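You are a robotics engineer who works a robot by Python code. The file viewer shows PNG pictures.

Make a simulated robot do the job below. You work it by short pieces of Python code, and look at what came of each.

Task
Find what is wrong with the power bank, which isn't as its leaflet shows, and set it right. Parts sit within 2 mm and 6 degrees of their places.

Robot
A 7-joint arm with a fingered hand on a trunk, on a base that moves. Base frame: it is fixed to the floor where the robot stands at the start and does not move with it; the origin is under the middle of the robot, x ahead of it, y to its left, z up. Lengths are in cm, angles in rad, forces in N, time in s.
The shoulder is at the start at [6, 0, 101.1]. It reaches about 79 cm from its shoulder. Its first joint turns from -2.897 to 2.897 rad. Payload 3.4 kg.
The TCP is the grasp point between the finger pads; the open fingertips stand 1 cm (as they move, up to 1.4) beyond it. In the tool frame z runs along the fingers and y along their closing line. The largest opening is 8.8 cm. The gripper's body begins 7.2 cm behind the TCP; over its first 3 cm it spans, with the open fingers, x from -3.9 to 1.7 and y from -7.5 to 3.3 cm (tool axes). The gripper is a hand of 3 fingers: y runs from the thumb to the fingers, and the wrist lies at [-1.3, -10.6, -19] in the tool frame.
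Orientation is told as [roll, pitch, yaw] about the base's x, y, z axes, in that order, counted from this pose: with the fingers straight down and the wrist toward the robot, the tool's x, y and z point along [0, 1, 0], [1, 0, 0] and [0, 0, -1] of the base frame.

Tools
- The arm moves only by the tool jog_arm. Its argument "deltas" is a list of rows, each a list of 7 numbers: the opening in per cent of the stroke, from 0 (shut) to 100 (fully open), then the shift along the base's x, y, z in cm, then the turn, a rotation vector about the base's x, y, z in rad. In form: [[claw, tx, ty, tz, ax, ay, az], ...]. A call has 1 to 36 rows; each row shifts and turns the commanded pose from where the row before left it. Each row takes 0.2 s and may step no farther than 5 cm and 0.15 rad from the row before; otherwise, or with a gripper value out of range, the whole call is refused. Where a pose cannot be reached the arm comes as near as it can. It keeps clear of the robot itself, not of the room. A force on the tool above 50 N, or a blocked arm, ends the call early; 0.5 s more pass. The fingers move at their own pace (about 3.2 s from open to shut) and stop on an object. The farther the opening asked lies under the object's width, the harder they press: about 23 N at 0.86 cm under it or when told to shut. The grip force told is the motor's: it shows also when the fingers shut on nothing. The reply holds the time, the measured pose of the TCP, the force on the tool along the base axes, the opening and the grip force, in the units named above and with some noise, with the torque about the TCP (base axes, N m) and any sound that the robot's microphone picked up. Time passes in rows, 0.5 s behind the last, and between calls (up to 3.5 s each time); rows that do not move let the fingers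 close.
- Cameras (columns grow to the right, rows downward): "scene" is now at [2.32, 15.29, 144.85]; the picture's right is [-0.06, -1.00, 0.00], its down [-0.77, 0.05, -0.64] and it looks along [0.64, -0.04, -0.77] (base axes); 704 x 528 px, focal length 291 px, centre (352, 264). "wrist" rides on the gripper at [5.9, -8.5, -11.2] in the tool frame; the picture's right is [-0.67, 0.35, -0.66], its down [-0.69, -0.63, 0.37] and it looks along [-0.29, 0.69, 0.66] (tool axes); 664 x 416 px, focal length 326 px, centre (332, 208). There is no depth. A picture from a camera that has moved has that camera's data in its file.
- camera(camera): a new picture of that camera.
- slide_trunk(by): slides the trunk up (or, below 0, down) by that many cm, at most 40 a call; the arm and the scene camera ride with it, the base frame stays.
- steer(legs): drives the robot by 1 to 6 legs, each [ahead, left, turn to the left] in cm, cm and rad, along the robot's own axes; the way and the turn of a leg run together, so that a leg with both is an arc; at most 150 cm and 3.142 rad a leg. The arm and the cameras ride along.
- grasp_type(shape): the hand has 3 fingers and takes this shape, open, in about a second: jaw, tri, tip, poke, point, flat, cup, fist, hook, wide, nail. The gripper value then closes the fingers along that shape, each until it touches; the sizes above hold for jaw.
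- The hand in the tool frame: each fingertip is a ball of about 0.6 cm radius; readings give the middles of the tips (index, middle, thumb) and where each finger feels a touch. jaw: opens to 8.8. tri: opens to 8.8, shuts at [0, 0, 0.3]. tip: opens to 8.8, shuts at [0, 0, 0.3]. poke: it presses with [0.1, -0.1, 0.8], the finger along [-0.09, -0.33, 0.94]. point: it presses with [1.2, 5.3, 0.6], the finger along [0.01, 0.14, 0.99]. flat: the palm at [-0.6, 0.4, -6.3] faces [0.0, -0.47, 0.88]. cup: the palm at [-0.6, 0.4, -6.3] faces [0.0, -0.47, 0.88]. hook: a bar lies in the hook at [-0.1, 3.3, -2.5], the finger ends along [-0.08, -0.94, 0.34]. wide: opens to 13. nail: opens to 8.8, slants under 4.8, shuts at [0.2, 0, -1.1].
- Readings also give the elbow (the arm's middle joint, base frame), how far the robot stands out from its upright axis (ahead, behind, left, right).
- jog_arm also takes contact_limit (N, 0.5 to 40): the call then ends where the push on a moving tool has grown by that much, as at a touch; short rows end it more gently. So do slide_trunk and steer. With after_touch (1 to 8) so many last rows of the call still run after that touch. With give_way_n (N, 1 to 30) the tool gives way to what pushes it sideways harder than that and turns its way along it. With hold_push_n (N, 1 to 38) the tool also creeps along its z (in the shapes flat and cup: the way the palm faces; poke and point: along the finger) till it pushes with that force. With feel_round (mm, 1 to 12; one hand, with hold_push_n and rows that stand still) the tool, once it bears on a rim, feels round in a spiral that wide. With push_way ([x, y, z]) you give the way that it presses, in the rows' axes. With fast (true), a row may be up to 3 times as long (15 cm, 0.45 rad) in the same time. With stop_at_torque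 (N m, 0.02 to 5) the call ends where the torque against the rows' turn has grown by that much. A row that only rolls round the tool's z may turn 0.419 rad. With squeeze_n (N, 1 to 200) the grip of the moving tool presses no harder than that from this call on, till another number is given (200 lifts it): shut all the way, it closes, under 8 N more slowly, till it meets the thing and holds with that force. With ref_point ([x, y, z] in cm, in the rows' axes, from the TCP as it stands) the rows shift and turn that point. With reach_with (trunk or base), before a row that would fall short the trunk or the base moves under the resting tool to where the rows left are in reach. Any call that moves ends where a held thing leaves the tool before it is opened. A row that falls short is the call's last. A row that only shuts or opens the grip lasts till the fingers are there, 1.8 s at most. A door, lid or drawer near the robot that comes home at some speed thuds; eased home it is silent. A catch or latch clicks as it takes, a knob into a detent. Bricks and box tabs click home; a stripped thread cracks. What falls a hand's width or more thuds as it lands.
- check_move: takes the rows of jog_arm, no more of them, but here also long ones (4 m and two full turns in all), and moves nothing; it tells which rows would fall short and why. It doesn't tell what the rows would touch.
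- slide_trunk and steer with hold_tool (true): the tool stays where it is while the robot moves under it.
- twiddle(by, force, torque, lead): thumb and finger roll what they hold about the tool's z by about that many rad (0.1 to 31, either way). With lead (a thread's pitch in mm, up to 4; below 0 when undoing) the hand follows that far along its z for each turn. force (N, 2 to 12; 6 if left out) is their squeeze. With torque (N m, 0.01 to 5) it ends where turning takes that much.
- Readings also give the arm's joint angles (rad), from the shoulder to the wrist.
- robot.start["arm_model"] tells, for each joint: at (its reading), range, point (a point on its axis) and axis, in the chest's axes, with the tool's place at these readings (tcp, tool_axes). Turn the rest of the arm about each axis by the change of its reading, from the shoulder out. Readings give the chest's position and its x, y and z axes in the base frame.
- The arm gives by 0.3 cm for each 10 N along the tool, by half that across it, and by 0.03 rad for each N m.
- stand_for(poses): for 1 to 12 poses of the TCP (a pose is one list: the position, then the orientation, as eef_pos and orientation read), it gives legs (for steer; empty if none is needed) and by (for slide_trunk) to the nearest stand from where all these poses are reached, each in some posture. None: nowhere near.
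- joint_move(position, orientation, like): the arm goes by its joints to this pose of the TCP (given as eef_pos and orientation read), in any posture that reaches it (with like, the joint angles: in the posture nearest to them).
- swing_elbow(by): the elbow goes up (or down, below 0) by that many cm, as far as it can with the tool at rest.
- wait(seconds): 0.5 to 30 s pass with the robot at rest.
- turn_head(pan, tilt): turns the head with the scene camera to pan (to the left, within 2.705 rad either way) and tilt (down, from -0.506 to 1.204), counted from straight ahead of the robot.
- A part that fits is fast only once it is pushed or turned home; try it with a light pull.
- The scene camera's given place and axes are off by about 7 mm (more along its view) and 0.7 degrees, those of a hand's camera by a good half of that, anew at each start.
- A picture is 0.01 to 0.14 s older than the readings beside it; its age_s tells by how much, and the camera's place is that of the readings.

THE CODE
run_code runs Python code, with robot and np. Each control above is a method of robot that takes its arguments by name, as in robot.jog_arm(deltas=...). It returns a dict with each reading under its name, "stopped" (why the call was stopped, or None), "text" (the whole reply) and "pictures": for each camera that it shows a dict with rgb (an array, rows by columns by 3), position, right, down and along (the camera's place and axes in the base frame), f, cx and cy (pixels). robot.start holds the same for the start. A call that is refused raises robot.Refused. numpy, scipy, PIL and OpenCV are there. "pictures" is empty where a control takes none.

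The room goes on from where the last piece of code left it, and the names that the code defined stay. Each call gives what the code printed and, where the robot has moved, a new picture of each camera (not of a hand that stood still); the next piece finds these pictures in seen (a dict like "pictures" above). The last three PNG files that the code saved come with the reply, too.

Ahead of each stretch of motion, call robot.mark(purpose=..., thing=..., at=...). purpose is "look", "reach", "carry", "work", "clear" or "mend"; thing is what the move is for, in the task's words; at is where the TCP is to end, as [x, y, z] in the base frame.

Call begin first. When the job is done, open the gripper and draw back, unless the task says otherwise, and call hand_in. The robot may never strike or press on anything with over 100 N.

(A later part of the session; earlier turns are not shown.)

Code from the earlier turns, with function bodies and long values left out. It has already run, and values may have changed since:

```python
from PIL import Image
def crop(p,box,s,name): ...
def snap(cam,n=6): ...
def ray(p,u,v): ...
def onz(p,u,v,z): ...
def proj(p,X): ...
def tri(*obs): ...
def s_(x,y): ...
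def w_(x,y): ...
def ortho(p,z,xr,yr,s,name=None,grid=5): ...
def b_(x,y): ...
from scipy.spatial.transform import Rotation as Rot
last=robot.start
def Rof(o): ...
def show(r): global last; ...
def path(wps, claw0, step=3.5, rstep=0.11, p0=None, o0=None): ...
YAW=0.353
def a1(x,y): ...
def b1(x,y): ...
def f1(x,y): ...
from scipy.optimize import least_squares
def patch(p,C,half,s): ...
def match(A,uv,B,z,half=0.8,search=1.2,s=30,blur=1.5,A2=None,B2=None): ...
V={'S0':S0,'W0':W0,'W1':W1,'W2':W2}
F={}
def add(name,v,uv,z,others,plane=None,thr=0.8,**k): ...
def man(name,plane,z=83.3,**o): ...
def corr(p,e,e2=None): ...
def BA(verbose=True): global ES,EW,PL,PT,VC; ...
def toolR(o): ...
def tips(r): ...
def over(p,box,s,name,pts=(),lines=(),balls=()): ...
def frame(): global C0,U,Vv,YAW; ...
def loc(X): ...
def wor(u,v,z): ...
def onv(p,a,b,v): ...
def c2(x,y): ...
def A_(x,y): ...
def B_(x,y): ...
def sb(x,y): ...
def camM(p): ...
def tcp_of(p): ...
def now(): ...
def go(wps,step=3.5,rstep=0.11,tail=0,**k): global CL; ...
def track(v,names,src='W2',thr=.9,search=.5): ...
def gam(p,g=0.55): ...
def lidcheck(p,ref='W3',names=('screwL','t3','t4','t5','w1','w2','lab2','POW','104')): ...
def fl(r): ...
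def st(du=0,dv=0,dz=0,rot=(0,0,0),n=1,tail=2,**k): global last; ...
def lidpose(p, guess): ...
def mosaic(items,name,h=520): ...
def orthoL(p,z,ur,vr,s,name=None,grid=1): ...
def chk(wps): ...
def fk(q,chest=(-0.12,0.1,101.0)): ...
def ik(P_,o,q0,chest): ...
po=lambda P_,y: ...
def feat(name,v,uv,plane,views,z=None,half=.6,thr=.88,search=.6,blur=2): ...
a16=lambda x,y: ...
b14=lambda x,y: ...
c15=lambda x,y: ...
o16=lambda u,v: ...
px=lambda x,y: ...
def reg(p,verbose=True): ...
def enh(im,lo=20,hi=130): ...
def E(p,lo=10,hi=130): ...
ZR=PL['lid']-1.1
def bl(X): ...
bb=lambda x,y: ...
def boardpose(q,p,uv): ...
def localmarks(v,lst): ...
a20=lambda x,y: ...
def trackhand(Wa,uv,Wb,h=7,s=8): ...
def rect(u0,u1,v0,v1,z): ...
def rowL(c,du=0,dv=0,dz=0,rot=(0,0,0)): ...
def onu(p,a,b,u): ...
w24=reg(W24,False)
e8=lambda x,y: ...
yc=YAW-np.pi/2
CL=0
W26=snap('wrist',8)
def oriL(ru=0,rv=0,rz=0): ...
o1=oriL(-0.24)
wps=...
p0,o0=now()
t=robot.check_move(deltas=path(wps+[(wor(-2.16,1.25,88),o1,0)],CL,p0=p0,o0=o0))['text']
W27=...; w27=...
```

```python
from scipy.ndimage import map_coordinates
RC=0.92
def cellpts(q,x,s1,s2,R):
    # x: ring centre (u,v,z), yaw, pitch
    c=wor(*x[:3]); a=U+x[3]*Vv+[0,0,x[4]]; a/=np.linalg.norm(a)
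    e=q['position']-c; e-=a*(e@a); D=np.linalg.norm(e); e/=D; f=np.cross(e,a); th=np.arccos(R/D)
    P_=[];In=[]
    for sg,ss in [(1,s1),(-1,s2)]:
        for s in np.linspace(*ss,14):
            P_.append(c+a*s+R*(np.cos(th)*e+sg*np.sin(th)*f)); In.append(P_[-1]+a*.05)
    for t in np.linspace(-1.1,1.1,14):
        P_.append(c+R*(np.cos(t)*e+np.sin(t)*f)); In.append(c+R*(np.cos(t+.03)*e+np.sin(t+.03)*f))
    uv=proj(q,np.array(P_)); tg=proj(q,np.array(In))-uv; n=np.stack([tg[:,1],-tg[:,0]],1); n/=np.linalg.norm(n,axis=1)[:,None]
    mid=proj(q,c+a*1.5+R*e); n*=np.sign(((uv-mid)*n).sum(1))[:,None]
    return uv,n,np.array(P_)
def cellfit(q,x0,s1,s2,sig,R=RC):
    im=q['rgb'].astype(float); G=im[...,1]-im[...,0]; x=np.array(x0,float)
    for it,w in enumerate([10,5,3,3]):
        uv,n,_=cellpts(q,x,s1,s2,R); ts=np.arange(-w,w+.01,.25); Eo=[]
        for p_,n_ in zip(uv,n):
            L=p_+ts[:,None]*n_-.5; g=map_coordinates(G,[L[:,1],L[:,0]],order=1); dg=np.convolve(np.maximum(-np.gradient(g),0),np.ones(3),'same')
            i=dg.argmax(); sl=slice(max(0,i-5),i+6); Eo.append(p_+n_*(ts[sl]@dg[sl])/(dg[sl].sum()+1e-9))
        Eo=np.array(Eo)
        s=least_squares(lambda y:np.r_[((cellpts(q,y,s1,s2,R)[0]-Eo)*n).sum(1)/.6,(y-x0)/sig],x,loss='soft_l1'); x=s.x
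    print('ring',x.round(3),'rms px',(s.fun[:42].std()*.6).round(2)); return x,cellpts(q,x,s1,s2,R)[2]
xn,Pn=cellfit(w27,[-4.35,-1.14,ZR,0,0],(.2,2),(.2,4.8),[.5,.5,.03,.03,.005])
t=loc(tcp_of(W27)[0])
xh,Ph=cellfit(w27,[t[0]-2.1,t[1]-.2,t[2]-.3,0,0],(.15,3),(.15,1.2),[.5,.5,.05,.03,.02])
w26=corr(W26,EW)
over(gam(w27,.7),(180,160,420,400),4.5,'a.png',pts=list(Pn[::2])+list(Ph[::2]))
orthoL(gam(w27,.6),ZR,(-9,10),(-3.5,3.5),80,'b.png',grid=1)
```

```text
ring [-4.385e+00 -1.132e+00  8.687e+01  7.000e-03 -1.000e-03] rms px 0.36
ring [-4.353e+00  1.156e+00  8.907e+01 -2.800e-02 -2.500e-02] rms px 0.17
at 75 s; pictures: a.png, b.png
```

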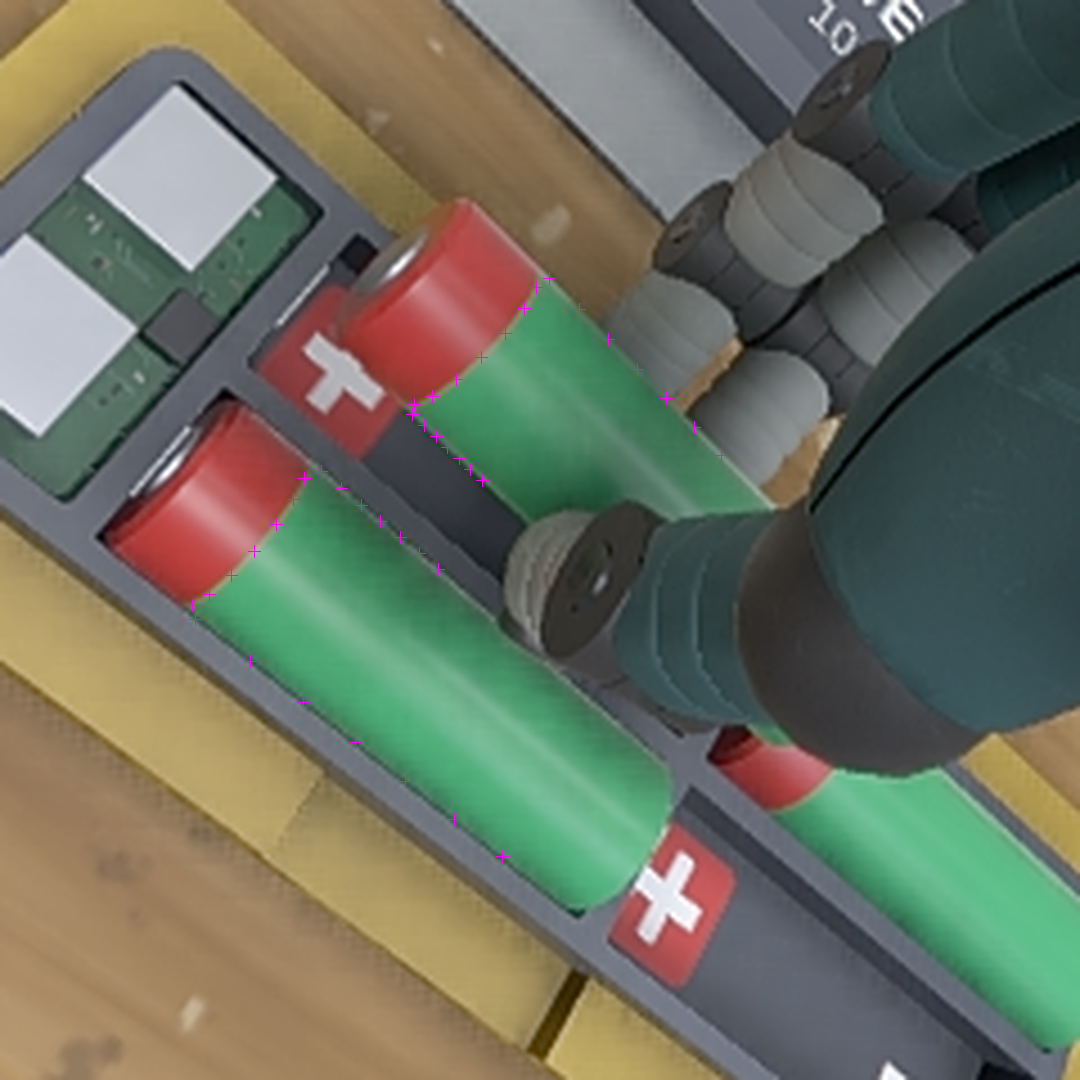

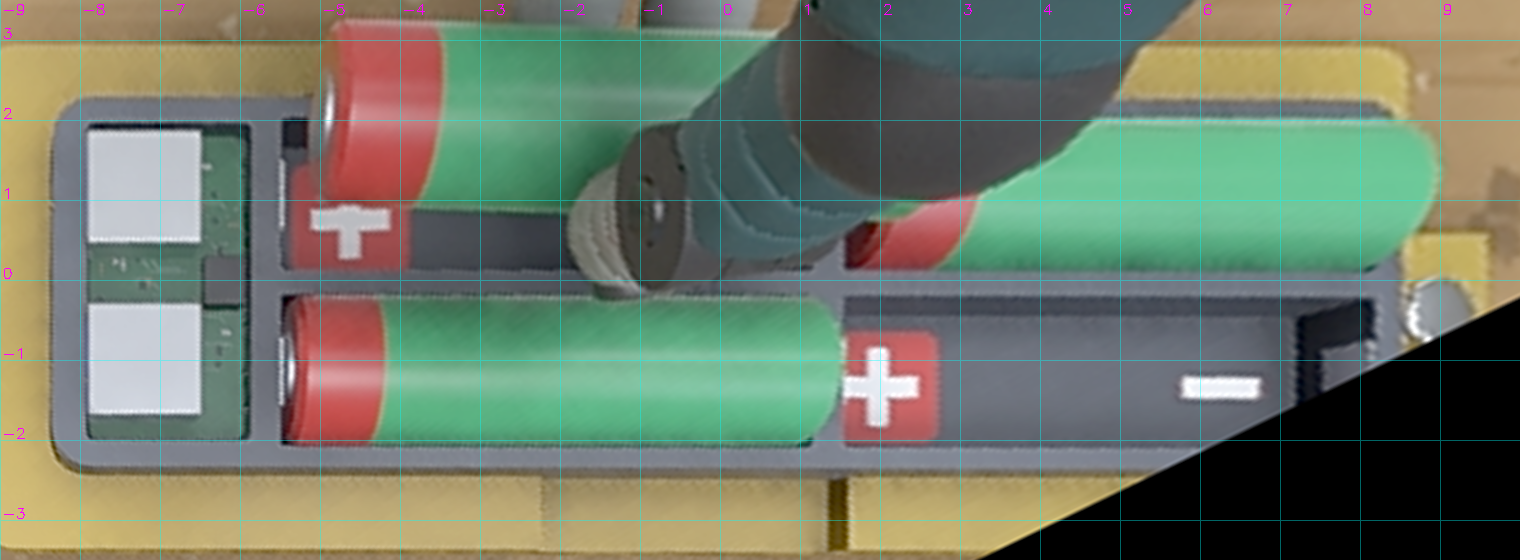

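```python
V['W27']=W27; VC['W27']=w27
for k in [k for k in F if k.startswith('W20_')]: F[k]['plane']='old'
localmarks('W27',[(proj(w27,wor(u,v,z)),z) for u,v,z in [(-10.52,0,PL['screw']),(-8.2,-2.2,ZR),(-8.2,2.1,ZR),(-5.7,-2.05,ZR),(1.35,-2.1,ZR),(8.15,-.3,ZR)]])
st(du=-.02,dv=-.01,dz=-0.95,rot=(0,0,.02),n=4,contact_limit=3)
def cellcheck(nb=([-4.35,-1.14,ZR-.05,0,0],(.2,1.2),(.2,4.8))):
    global Wc,wc
    Wc=snap('wrist',8); wc=reg(Wc); t=loc(tcp_of(Wc)[0])
    xn,Pn=cellfit(wc,*nb,[.5,.5,.01,.03,.005])
    xh,Ph=cellfit(wc,[t[0]-2.1,t[1]-.2,t[2]-.35,0,0],(.15,3),(.15,1.2),[.5,.5,.05,.03,.02])
    over(gam(wc,.7),(200,160,420,380),4.5,'a.png',pts=list(Pn[::3])+list(Ph[::3]))
    return xn,xh
np.set_printoptions(suppress=True)
xn,xh=cellcheck()
```

```text
None [-2.06  1.1  88.53] [0.003, 0.245, 0.368] F,T [ 0.4 -0.2 -0.5] [0. 0. 0.] op 1.47 7.1 tips [[0.43, 1.17, 0.33], [-1.0, 1.25, 0.24], [0.07, -1.58, 0.25]] touch [[0.53, 0.78, 0.32], [-0.96, 0.78, 0.34], [-0.03, -0.99, 0.33]] []
reg ['screwL', 'matNL', 't2', 't3', 't4', 't5', 'u3', 'u5', 'v0', 'W27_0', 'W27_1', 'W27_2', 'W27_3', 'W27_4'] res [0.2 0.4 0.5 0.9 0.5 0.2 0.7 0.4 0.4 0.2 0.3 0.4 0.  0.5] shift [-0.077 -0.033 -0.041 -0.001 -0.001  0.002]
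ring [-4.394 -1.131 86.919  0.008 -0.001] rms px 0.29
ring [-4.236  1.07  88.203 -0.009 -0.009] rms px 0.15
at 76 s; pictures: scene, wrist, a.png
```

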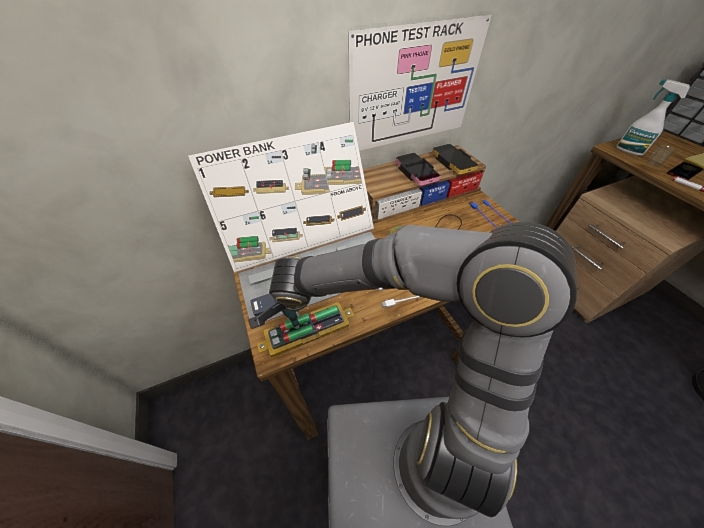

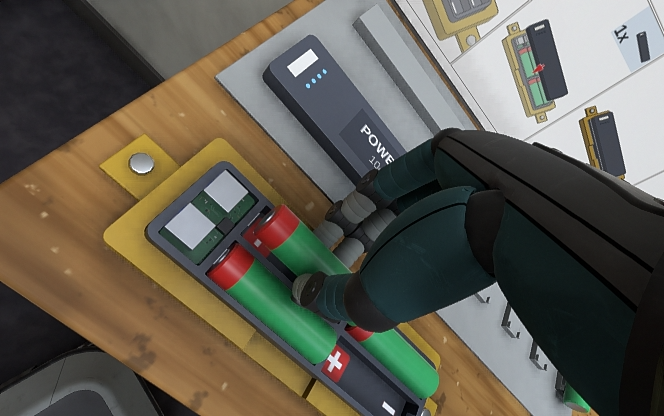

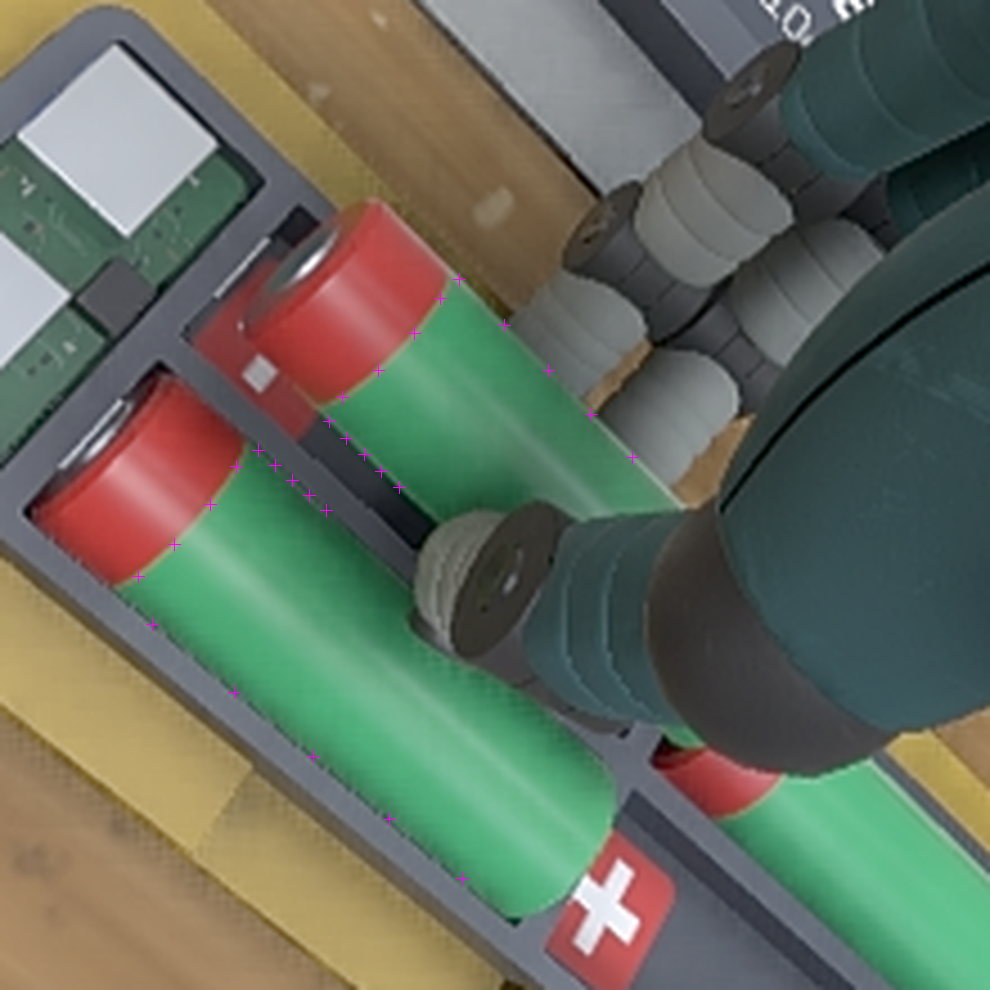

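```python
r=robot.jog_arm(deltas=[rowL(0,-.14,0,-.08)]+[rowL(0,0,0,-.1)]*4+[rowL(0)]*2,contact_limit=3); show(r)
xn,xh=cellcheck()
```

```text
{'stopped': "stopped in row 6: the force on the tool changed by as much as was asked; the commanded pose now lies on the row's line, as far along as the tool got", 'clock': 78.1, 'eef_pos': [44.16, 20.77, 88.14], 'orientation': [0.003, 0.245, 0.368], 'ft_force': [0.2, -1.0, 0.0], 'ft_torque': [-0.01, -0.01, 0.0], 'opening': 1.52, 'finger_force': 7.1, 'fingertips': [[0.43, 1.17, 0.33], [-1.0, 1.25, 0.24], [-0.03, -1.38, 0.23]]}
   touch: [[0.52, 0.92, 0.37], [-0.96, 0.79, 0.37], [0.03, -1.04, 0.26]]
reg ['screwL', 'matNL', 't2', 't4', 't5', 'u3', 'u5', 'v0', 'W27_0', 'W27_1', 'W27_2', 'W27_3', 'W27_4'] res [0.1 0.3 0.3 0.3 0.  1.  0.5 0.2 0.5 0.2 0.3 0.1 0.9] shift [-0.038 -0.029  0.052  0.001 -0.002 -0.001]
ring [-4.4   -1.136 86.919  0.007 -0.001] rms px 0.23
ring [-4.407  1.049 87.896 -0.012 -0.015] rms px 0.15
at 78 s; pictures: scene, wrist, a.png
```

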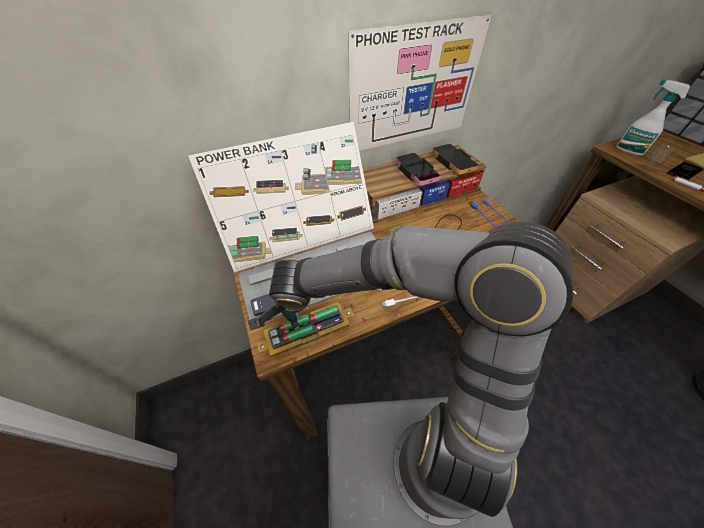

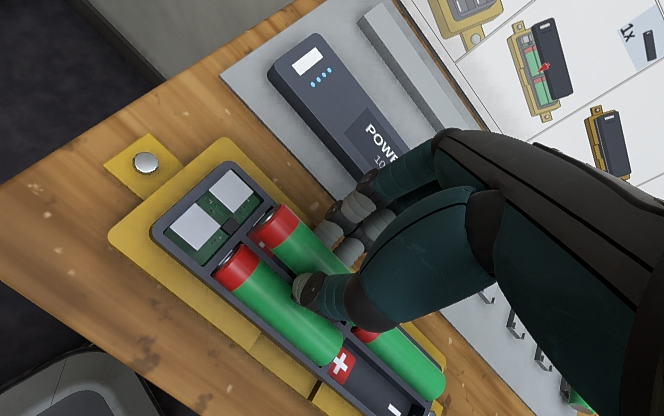

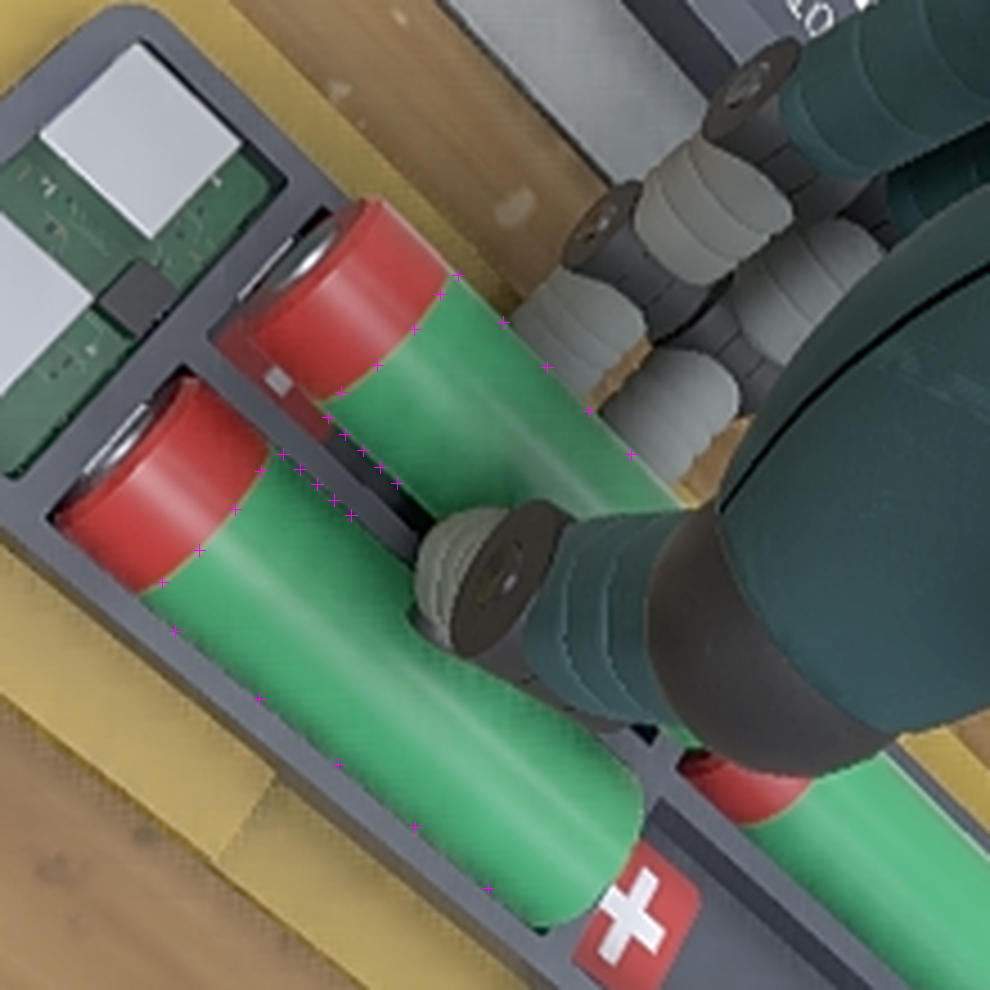

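```python
CL=26
r=robot.jog_arm(deltas=[rowL(15),rowL(20),rowL(24),rowL(26,0,0,.1)]); show(r)
Wc=snap('wrist',8); wc=reg(Wc)
xh,Ph=cellfit(wc,[-4.4,1.08,ZR,0,0],(.15,3),(.15,1.2),[.5,.5,.2,.03,.02])
over(gam(wc,.7),(200,160,420,380),4.5,'a.png',pts=list(Ph[::3]))
```

```text
{'stopped': None, 'clock': 79.6, 'eef_pos': [44.16, 20.77, 88.15], 'orientation': [0.003, 0.245, 0.368], 'ft_force': [0.3, 0.5, -0.6], 'ft_torque': [-0.01, 0.02, -0.02], 'opening': 2.14, 'finger_force': 0.0, 'fingertips': [[0.45, 1.65, 0.28], [-1.09, 1.72, 0.33], [0.04, -1.68, 0.22]]}
reg ['screwL', 'matNL', 't2', 't3', 't4', 't5', 'u3', 'u5', 'v0', 'W27_0', 'W27_1', 'W27_2', 'W27_3', 'W27_4'] res [0.1 0.4 0.6 2.3 0.4 0.1 1.  0.5 0.4 0.3 0.2 0.4 0.1 0.6] shift [-0.015 -0.034  0.033  0.001 -0.003 -0.002]
ring [-4.38   1.088 87.406 -0.008  0.006] rms px 0.17
at 80 s; pictures: scene, wrist, a.png
```

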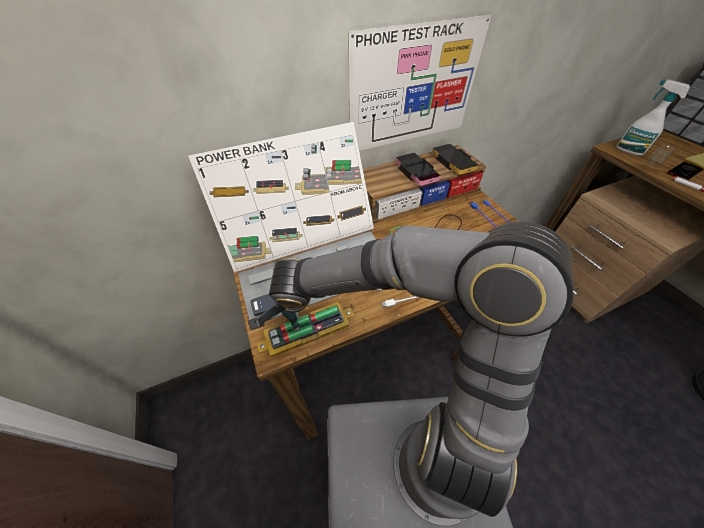

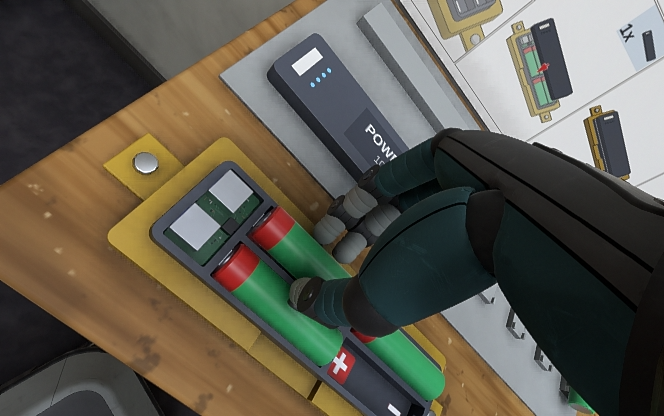

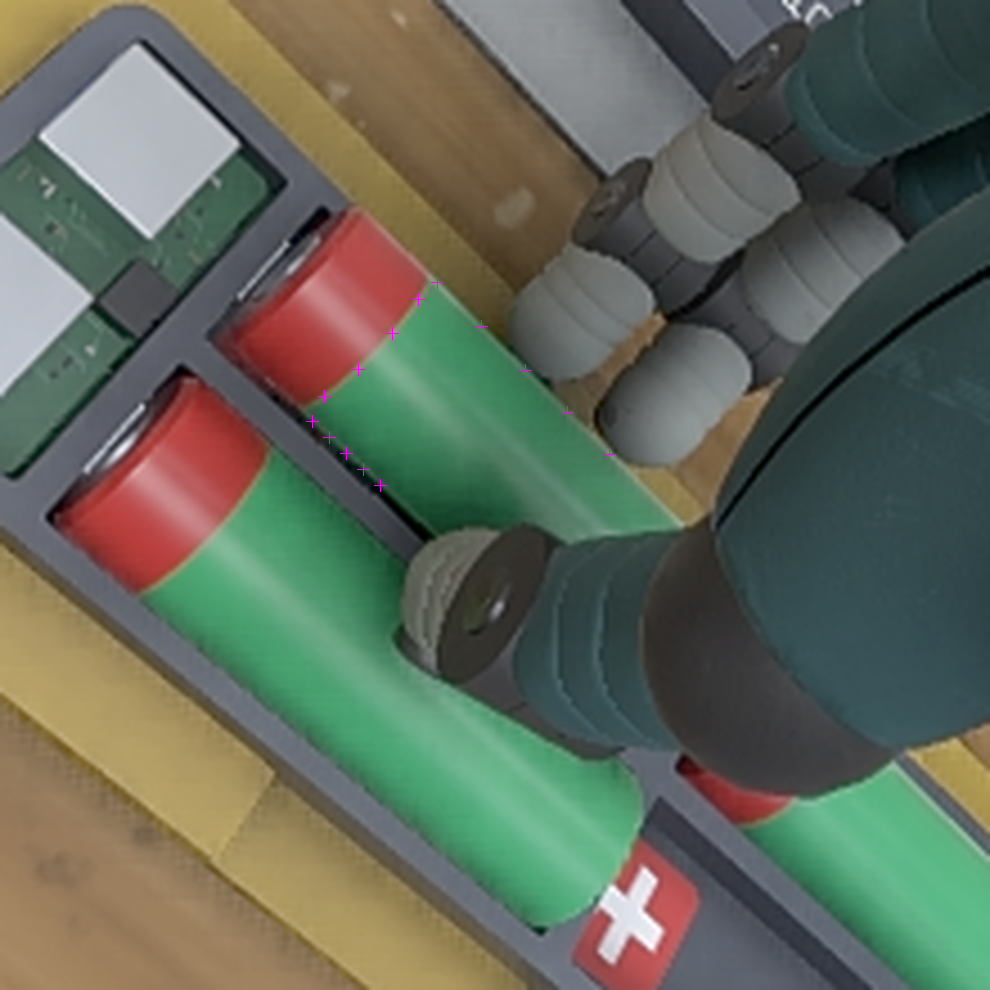

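```python
robot.mark(purpose='work',thing='first missing cell',at=wor(-2.25,1.1,88.6).tolist())
go([(wor(-2.25,1.2,89.0),oriL(-.15),26),(wor(-2.25,1.12,89.5),oriL(0),18)],rstep=.1)
CL=0; robot.jog_arm(deltas=[rowL(0)])
st(dz=-1.5,n=8,contact_limit=20,tail=2)
Wc=snap('wrist',8); wc=reg(Wc)
xh,Ph=cellfit(wc,[-4.4,1.08,ZR,0,0],(.15,1.2),(.15,.8),[.5,.02,.3,.01,.02])
over(gam(wc,.7),(200,160,420,380),4.5,'a.png',pts=list(Ph[::3]))
```

```text
{'stopped': None, 'clock': 80.8, 'eef_pos': [44.1, 20.91, 89.49], 'orientation': [-0.002, 0.003, 0.35], 'ft_force': [0.9, 0.1, 0.0], 'ft_torque': [0.0, 0.01, 0.0], 'opening': 1.72, 'finger_force': 0.0, 'fingertips': [[0.48, 1.25, 0.4], [-0.92, 1.26, 0.28], [-0.04, -1.11, 0.23]]}
None [-2.27  1.16 88.47] [-0.001, 0.001, 0.35] F,T [ 0.2 -1.1 18.6] [-0.08 -0.07  0.05] op 0.0 5.0 tips [[0.54, 0.05, 0.4], [-0.91, -0.04, 0.1], [-0.14, -0.5, 0.34]] touch [None, [-0.64, -0.3, 0.57], None] ['heard: snap']
reg ['screwL', 'matNL', 'matFL', 't4', 't5', 'u5', 'v0', 'v2', 'W27_0', 'W27_1', 'W27_2', 'W27_3'] res [0.3 0.2 0.5 0.9 0.2 0.  0.2 0.5 0.5 2.9 1.3 1.8] shift [-0.063  0.026  0.061 -0.001 -0.001  0.   ]
ring [-4.433  1.088 86.896  0.002 -0.009] rms px 1.39
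at 84 s; pictures: scene, wrist, a.png
```

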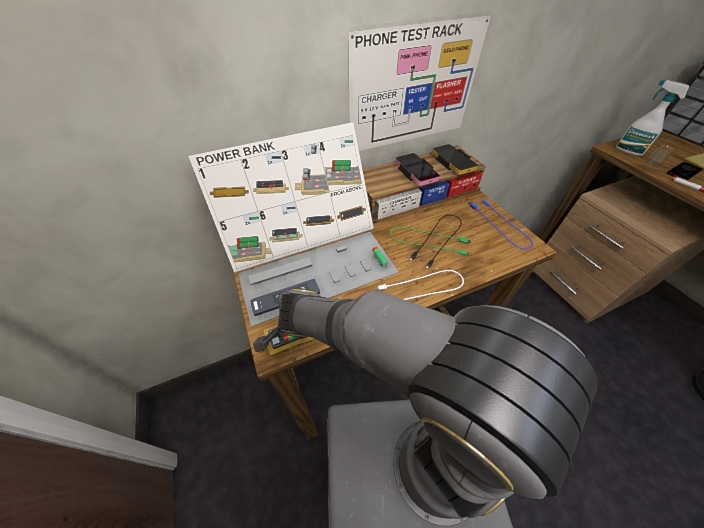

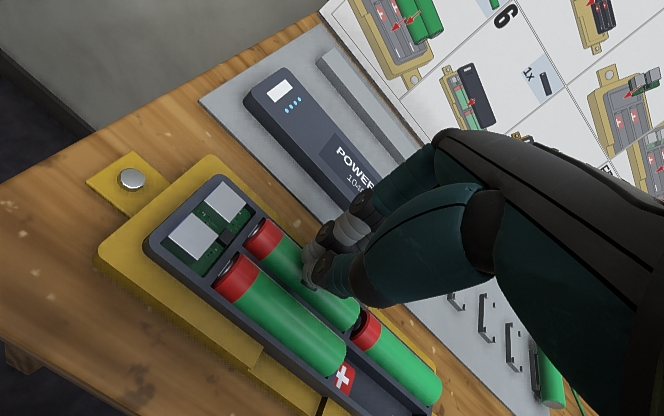

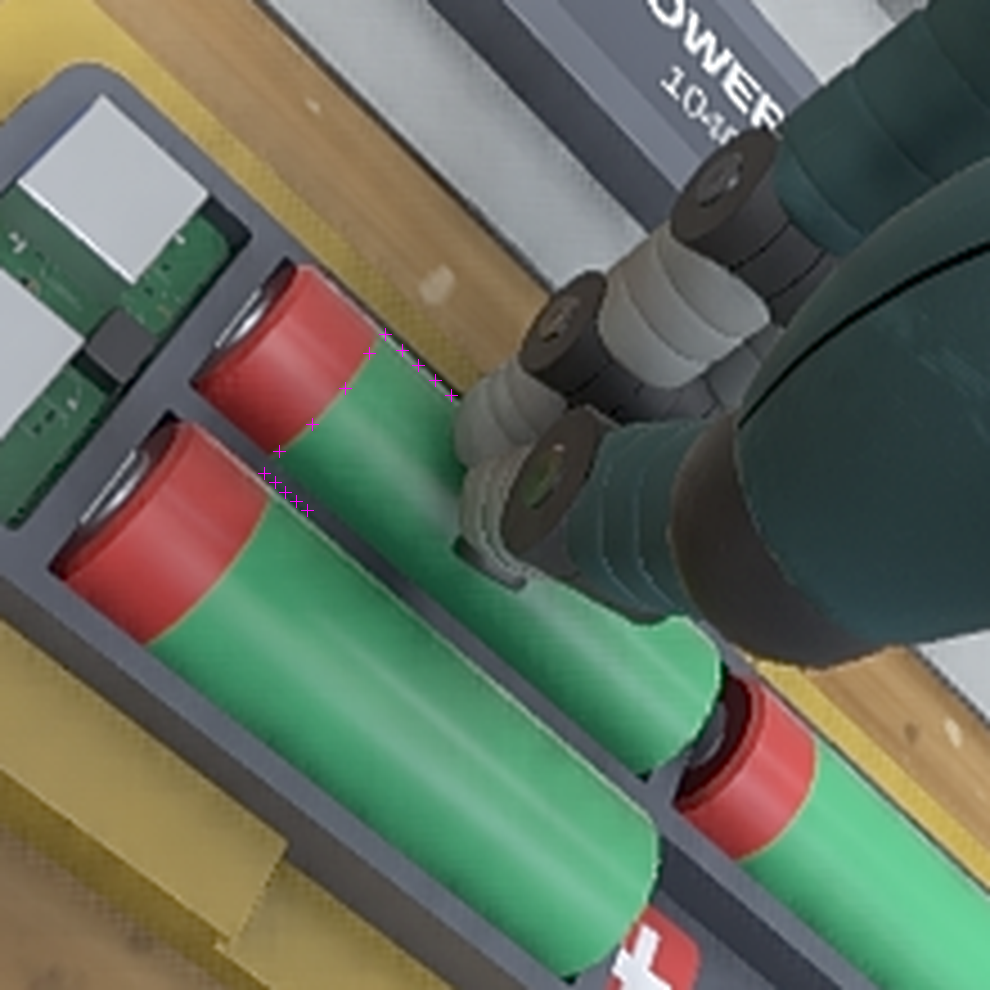

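```python
w28=wc
robot.mark(purpose='reach',thing='second missing cell',at=wor(25.45,12.1,87.2).tolist())
p0=np.array(wor(-2.25,1.12,88.0)); o0=oriL(0)
wps=[(wor(-2.0,1.2,90.3),oriL(0),0,1.2),(wor(4,3.5,92),(0,0,YAW-.4),25),(wor(23,11.2,91.5),(0,0,yc+.1),34),(wor(25.4,12.1,89.6),(0,0,yc),34,1.2)]
t=robot.check_move(deltas=path(wps+[(wor(25.4,12.1,87.2),(0,0,yc),34)],CL,p0=p0,o0=o0))['text']; print(t)
if t.startswith('every'):
    CL=34; show(robot.jog_arm(deltas=path(wps,0,p0=p0,o0=o0)+[rowL(34)]*2)); print(last['joint angles'])
    W29=snap('wrist',8); S29=snap('scene'); w29=corr(W29,EW); print(loc(tcp_of(W29)[0]),tcp_of(W29)[1])
    orthoL(gam(w29,.7),86.7,(20,29),(6,18),60,'a.png')
Image.fromarray(np.hstack([orthoL(gam(p,.7),z,(-8.7,-5.2),(-2.7,2.7),110,grid=.5) for z in (ZR,87.25) for p in (w27,w24)])).save('b.png')
```

```text
every row is in reach
fingertips at the last pose, as now bent (base frame): [[64.4, -1.2, 86.9], [63.0, -1.5, 87.1], [63.7, -0.8, 86.9]]
{'stopped': None, 'clock': 88.5, 'eef_pos': [63.95, -1.31, 89.47], 'orientation': [-0.001, -0.001, -1.224], 'ft_force': [0.1, 0.6, -0.4], 'ft_torque': [-0.02, -0.01, 0.05], 'opening': 2.99, 'finger_force': 0.1, 'fingertips': [[0.57, 1.98, 0.22], [-0.95, 2.06, 0.28], [-0.03, -2.07, 0.23]]}
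   mean force: [0.31, -0.05, -0.35]
[2.149, -0.822, 2.128, 1.536, 0.042, 0.977, 1.401]
[25.31 12.1  89.6 ] [-0.00055476  0.00186996 -1.22187102]
at 89 s; pictures: scene, wrist, a.png, b.png
```

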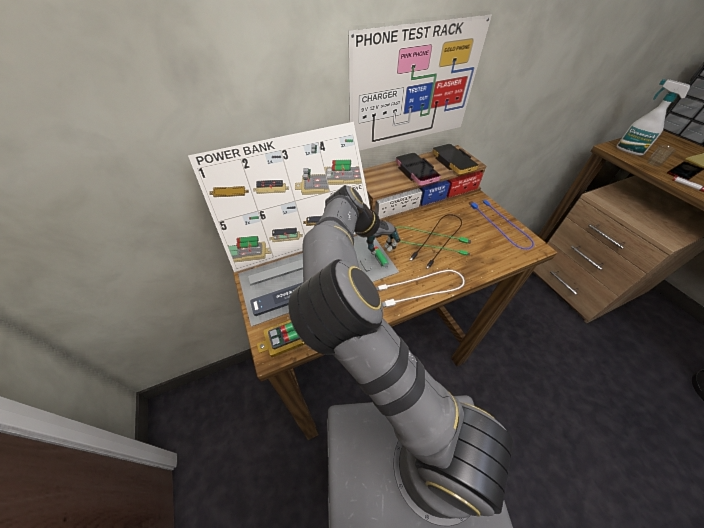

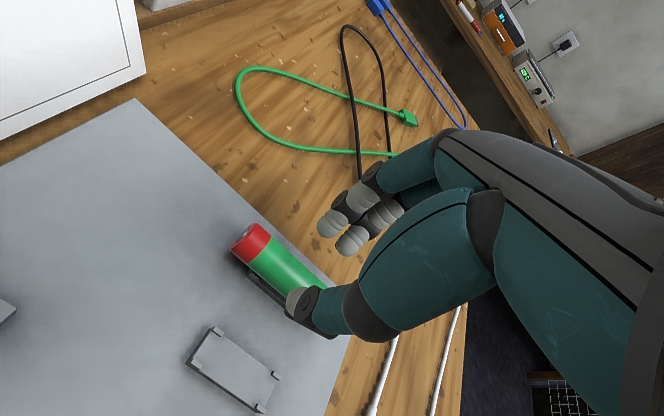

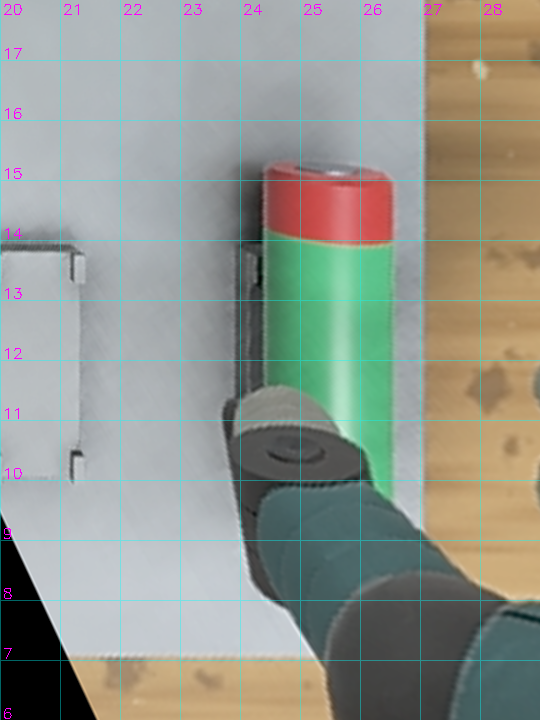

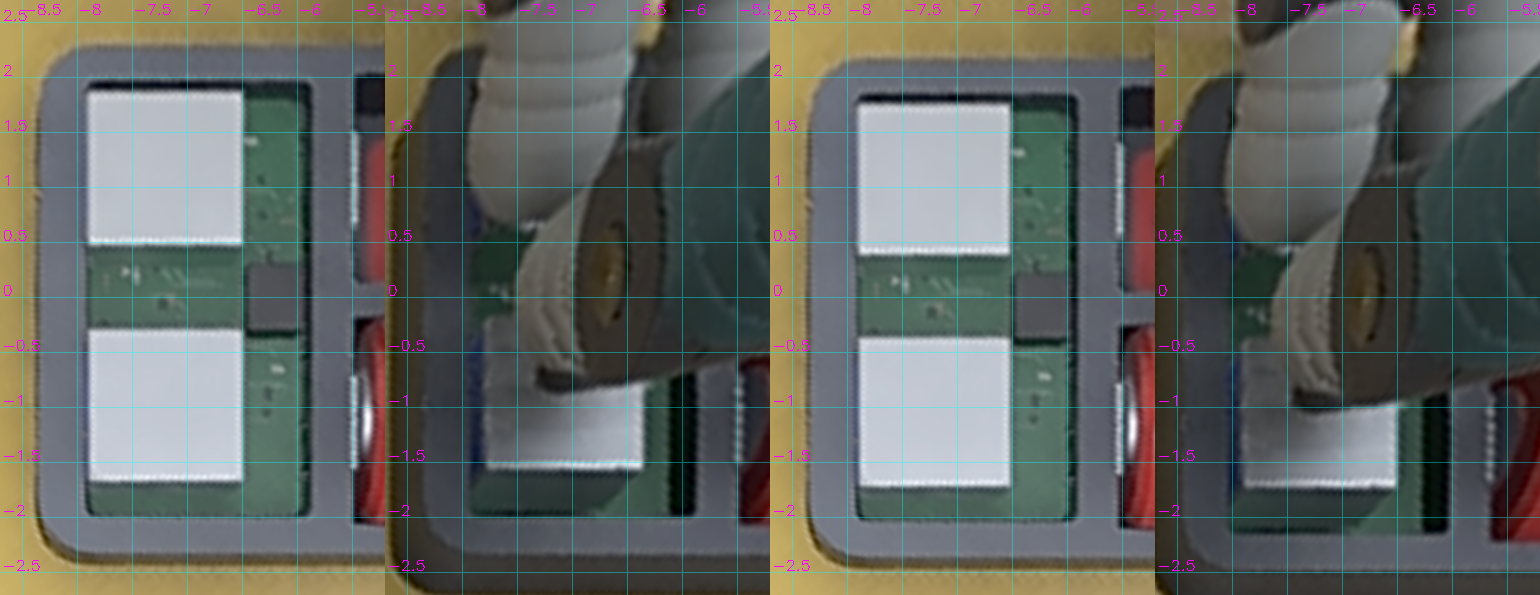

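```python
go([(wor(25.46,12.12,87.15),(0,0,yc),34,.8)],contact_limit=4)
CL=0; st(tail=3,squeeze_n=7)
W30=snap('wrist',8); print(loc(tcp_of(W30)[0]),tcp_of(W30)[1])
p0,o0=now()
for ru in (.22,.12,0):
    o2=oriL(ru)
    wps=[(wor(25.4,12.1,89.4),(0,0,yc),0,1.2),(wor(20,9,91),(0,0,yc+.4),0),(wor(6.5,0,91),oriL(ru,0,-.1),0),(wor(4.9,-1.1,89.3),o2,0,1.2),(wor(4.9,-1.1,88),o2,0)]
    print(ru,robot.check_move(deltas=path(wps,CL,p0=p0,o0=o0))['text'])
```

```text
{'stopped': None, 'clock': 90.0, 'eef_pos': [63.97, -1.5, 87.21], 'orientation': [-0.001, -0.003, -1.224], 'ft_force': [-0.4, 0.5, -1.0], 'ft_torque': [0.03, 0.04, -0.02], 'opening': 2.99, 'finger_force': 0.1, 'fingertips': [[0.57, 1.98, 0.22], [-0.95, 2.06, 0.28], [-0.03, -2.07, 0.23]]}
None [25.58 12.25 87.19] [-0.001, -0.003, -1.222] F,T [0.1 0.1 0.3] [ 0.01 -0.03  0.02] op 1.42 6.7 tips [[0.51, 1.19, 0.34], [-0.9, 1.27, 0.26], [0.0, -1.46, 0.2]] touch [[0.47, 0.82, 0.48], [-0.9, 0.89, 0.49], [-0.02, -1.02, 0.32]] []
[25.44 12.18 87.23] [-0.00117056 -0.00126538 -1.22049349]
0.22 would fall short: row 15, 16, 17, 18, 19 (row 15: joint 4 at its end (1 is at the shoulder); short by 0.8 cm and 0.052 rad; the last pose is in reach with the trunk moved by -10.0 cm; with reach_with the robot looks for a place from which the rows are in reach)
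fingertips at the last pose, as now bent (base frame): [[45.4, 14.3, 87.9], [45.9, 12.9, 87.9], [43.2, 12.9, 87.5]]
0.12 would fall short: row 17, 18, 19, 20 (row 17: joint 4 at its end (1 is at the shoulder); short by 0.7 cm and 0.017 rad; the last pose is in reach with the trunk moved by -5.0 cm; with reach_with the robot looks for a place from which the rows are in reach)
fingertips at the last pose, as now bent (base frame): [[45.4, 14.3, 87.8], [45.9, 12.9, 87.8], [43.2, 12.9, 87.6]]
0 every row is in reach
fingertips at the last pose, as now bent (base frame): [[45.4, 14.2, 87.7], [45.9, 12.9, 87.6], [43.1, 12.9, 87.8]]
at 92 s; pictures: scene, wrist
```

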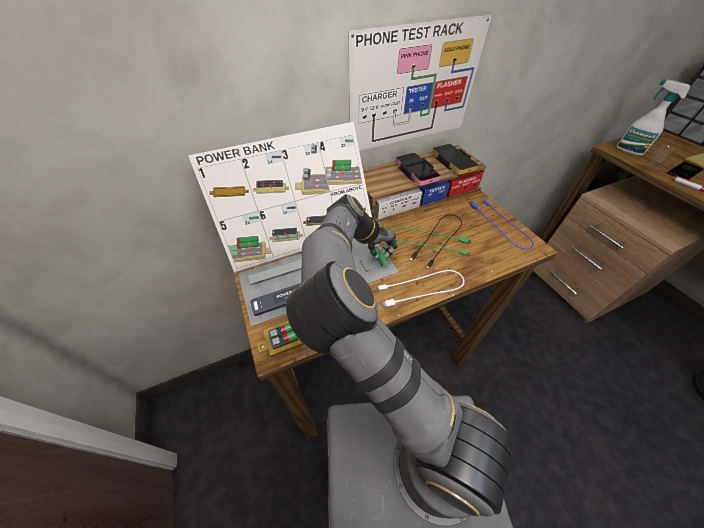

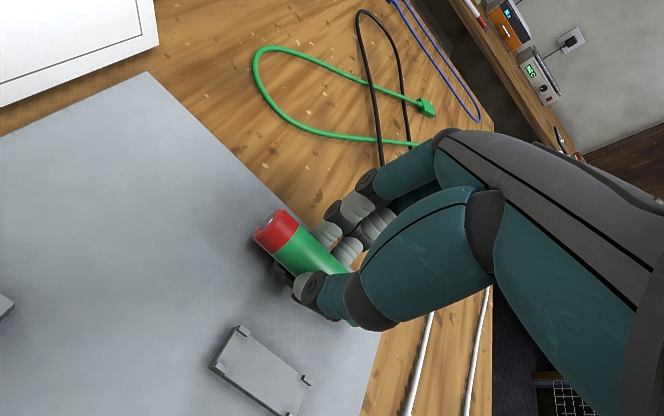

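```python
robot.mark(purpose='carry',thing='second missing cell',at=wor(4.9,-1.1,88.2).tolist())
robot.jog_arm(deltas=[rowL(0,0,0,.8),rowL(0,0,0,1.5),rowL(0,-.5,-.3,1.5)])
r=show(robot.steer(legs=[[-8.5,4,0]])); print(r['robot x, y, heading'])
p0,o0=now(); print(loc(p0)); o2=oriL(.22)
wps=[(wor(6.3,-0.2,90.8),oriL(.2,0,-.1),0),(wor(4.85,-1.1,89.3),o2,0,1.0)]
t=robot.check_move(deltas=path(wps+[(wor(4.85,-1.1,88),o2,0)],CL,p0=p0,o0=o0))['text']; print(t)
if t.startswith('every'):
    go(wps,tail=2); print(last['joint angles'])
    W31=snap('wrist',10); w31=reg(W31); print(loc(tcp_of(W31)[0]),tcp_of(W31)[1])
    over(gam(w31,.7),(180,160,420,400),4.5,'a.png',lines=[rect(1.56,8.2,-2.09,-.2,ZR)])
    orthoL(gam(w31,.6),ZR,(-9,10),(-3.5,3.5),80,'b.png',grid=1)
```

```text
{'stopped': None, 'clock': 94.2, 'eef_pos': [55.29, 2.94, 90.89], 'orientation': [-0.001, -0.001, -1.222], 'ft_force': [0.7, -0.6, 0.4], 'ft_torque': [0.02, 0.01, -0.04], 'opening': 1.42, 'finger_force': 7.0, 'fingertips': [[0.51, 1.19, 0.34], [-0.9, 1.27, 0.26], [0.0, -1.46, 0.2]]}
   touch: [[0.49, 0.82, 0.39], [-0.9, 0.81, 0.33], [0.03, -0.96, 0.28]]
[0.96, -1.11, -0.002]
[18.4   5.52 90.98]
every row is in reach
fingertips at the last pose, as now bent (base frame): [[45.3, 14.2, 88.0], [45.7, 12.9, 88.0], [43.0, 12.9, 87.5]]
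{'stopped': None, 'clock': 98.2, 'eef_pos': [44.16, 13.37, 89.4], 'orientation': [0.002, -0.222, 0.353], 'ft_force': [0.2, 0.0, -1.0], 'ft_torque': [-0.03, 0.0, -0.03], 'opening': 1.41, 'finger_force': 7.6, 'fingertips': [[0.51, 1.19, 0.34], [-0.89, 1.09, 0.42], [0.0, -1.46, 0.2]]}
   mean force: [0.3, -0.19, -0.65]
   touch: [[0.48, 0.82, 0.41], [-0.89, 0.71, 0.57], [0.03, -0.98, 0.24]]
[1.056, -0.161, 1.354, 2.477, -0.696, -0.23, 0.768]
reg ['matNL', 't1', 't3', 't5', 'tm', 'sp1', 'u4'] res [0.4 0.6 0.8 0.4 0.7 0.1 0. ] shift [-0.042 -0.02   0.055 -0.002 -0.003  0.001]
[ 4.86 -1.39 89.42] [ 0.00064793 -0.22139657  0.35349423]
at 98 s; pictures: scene, wrist, a.png, b.png
```

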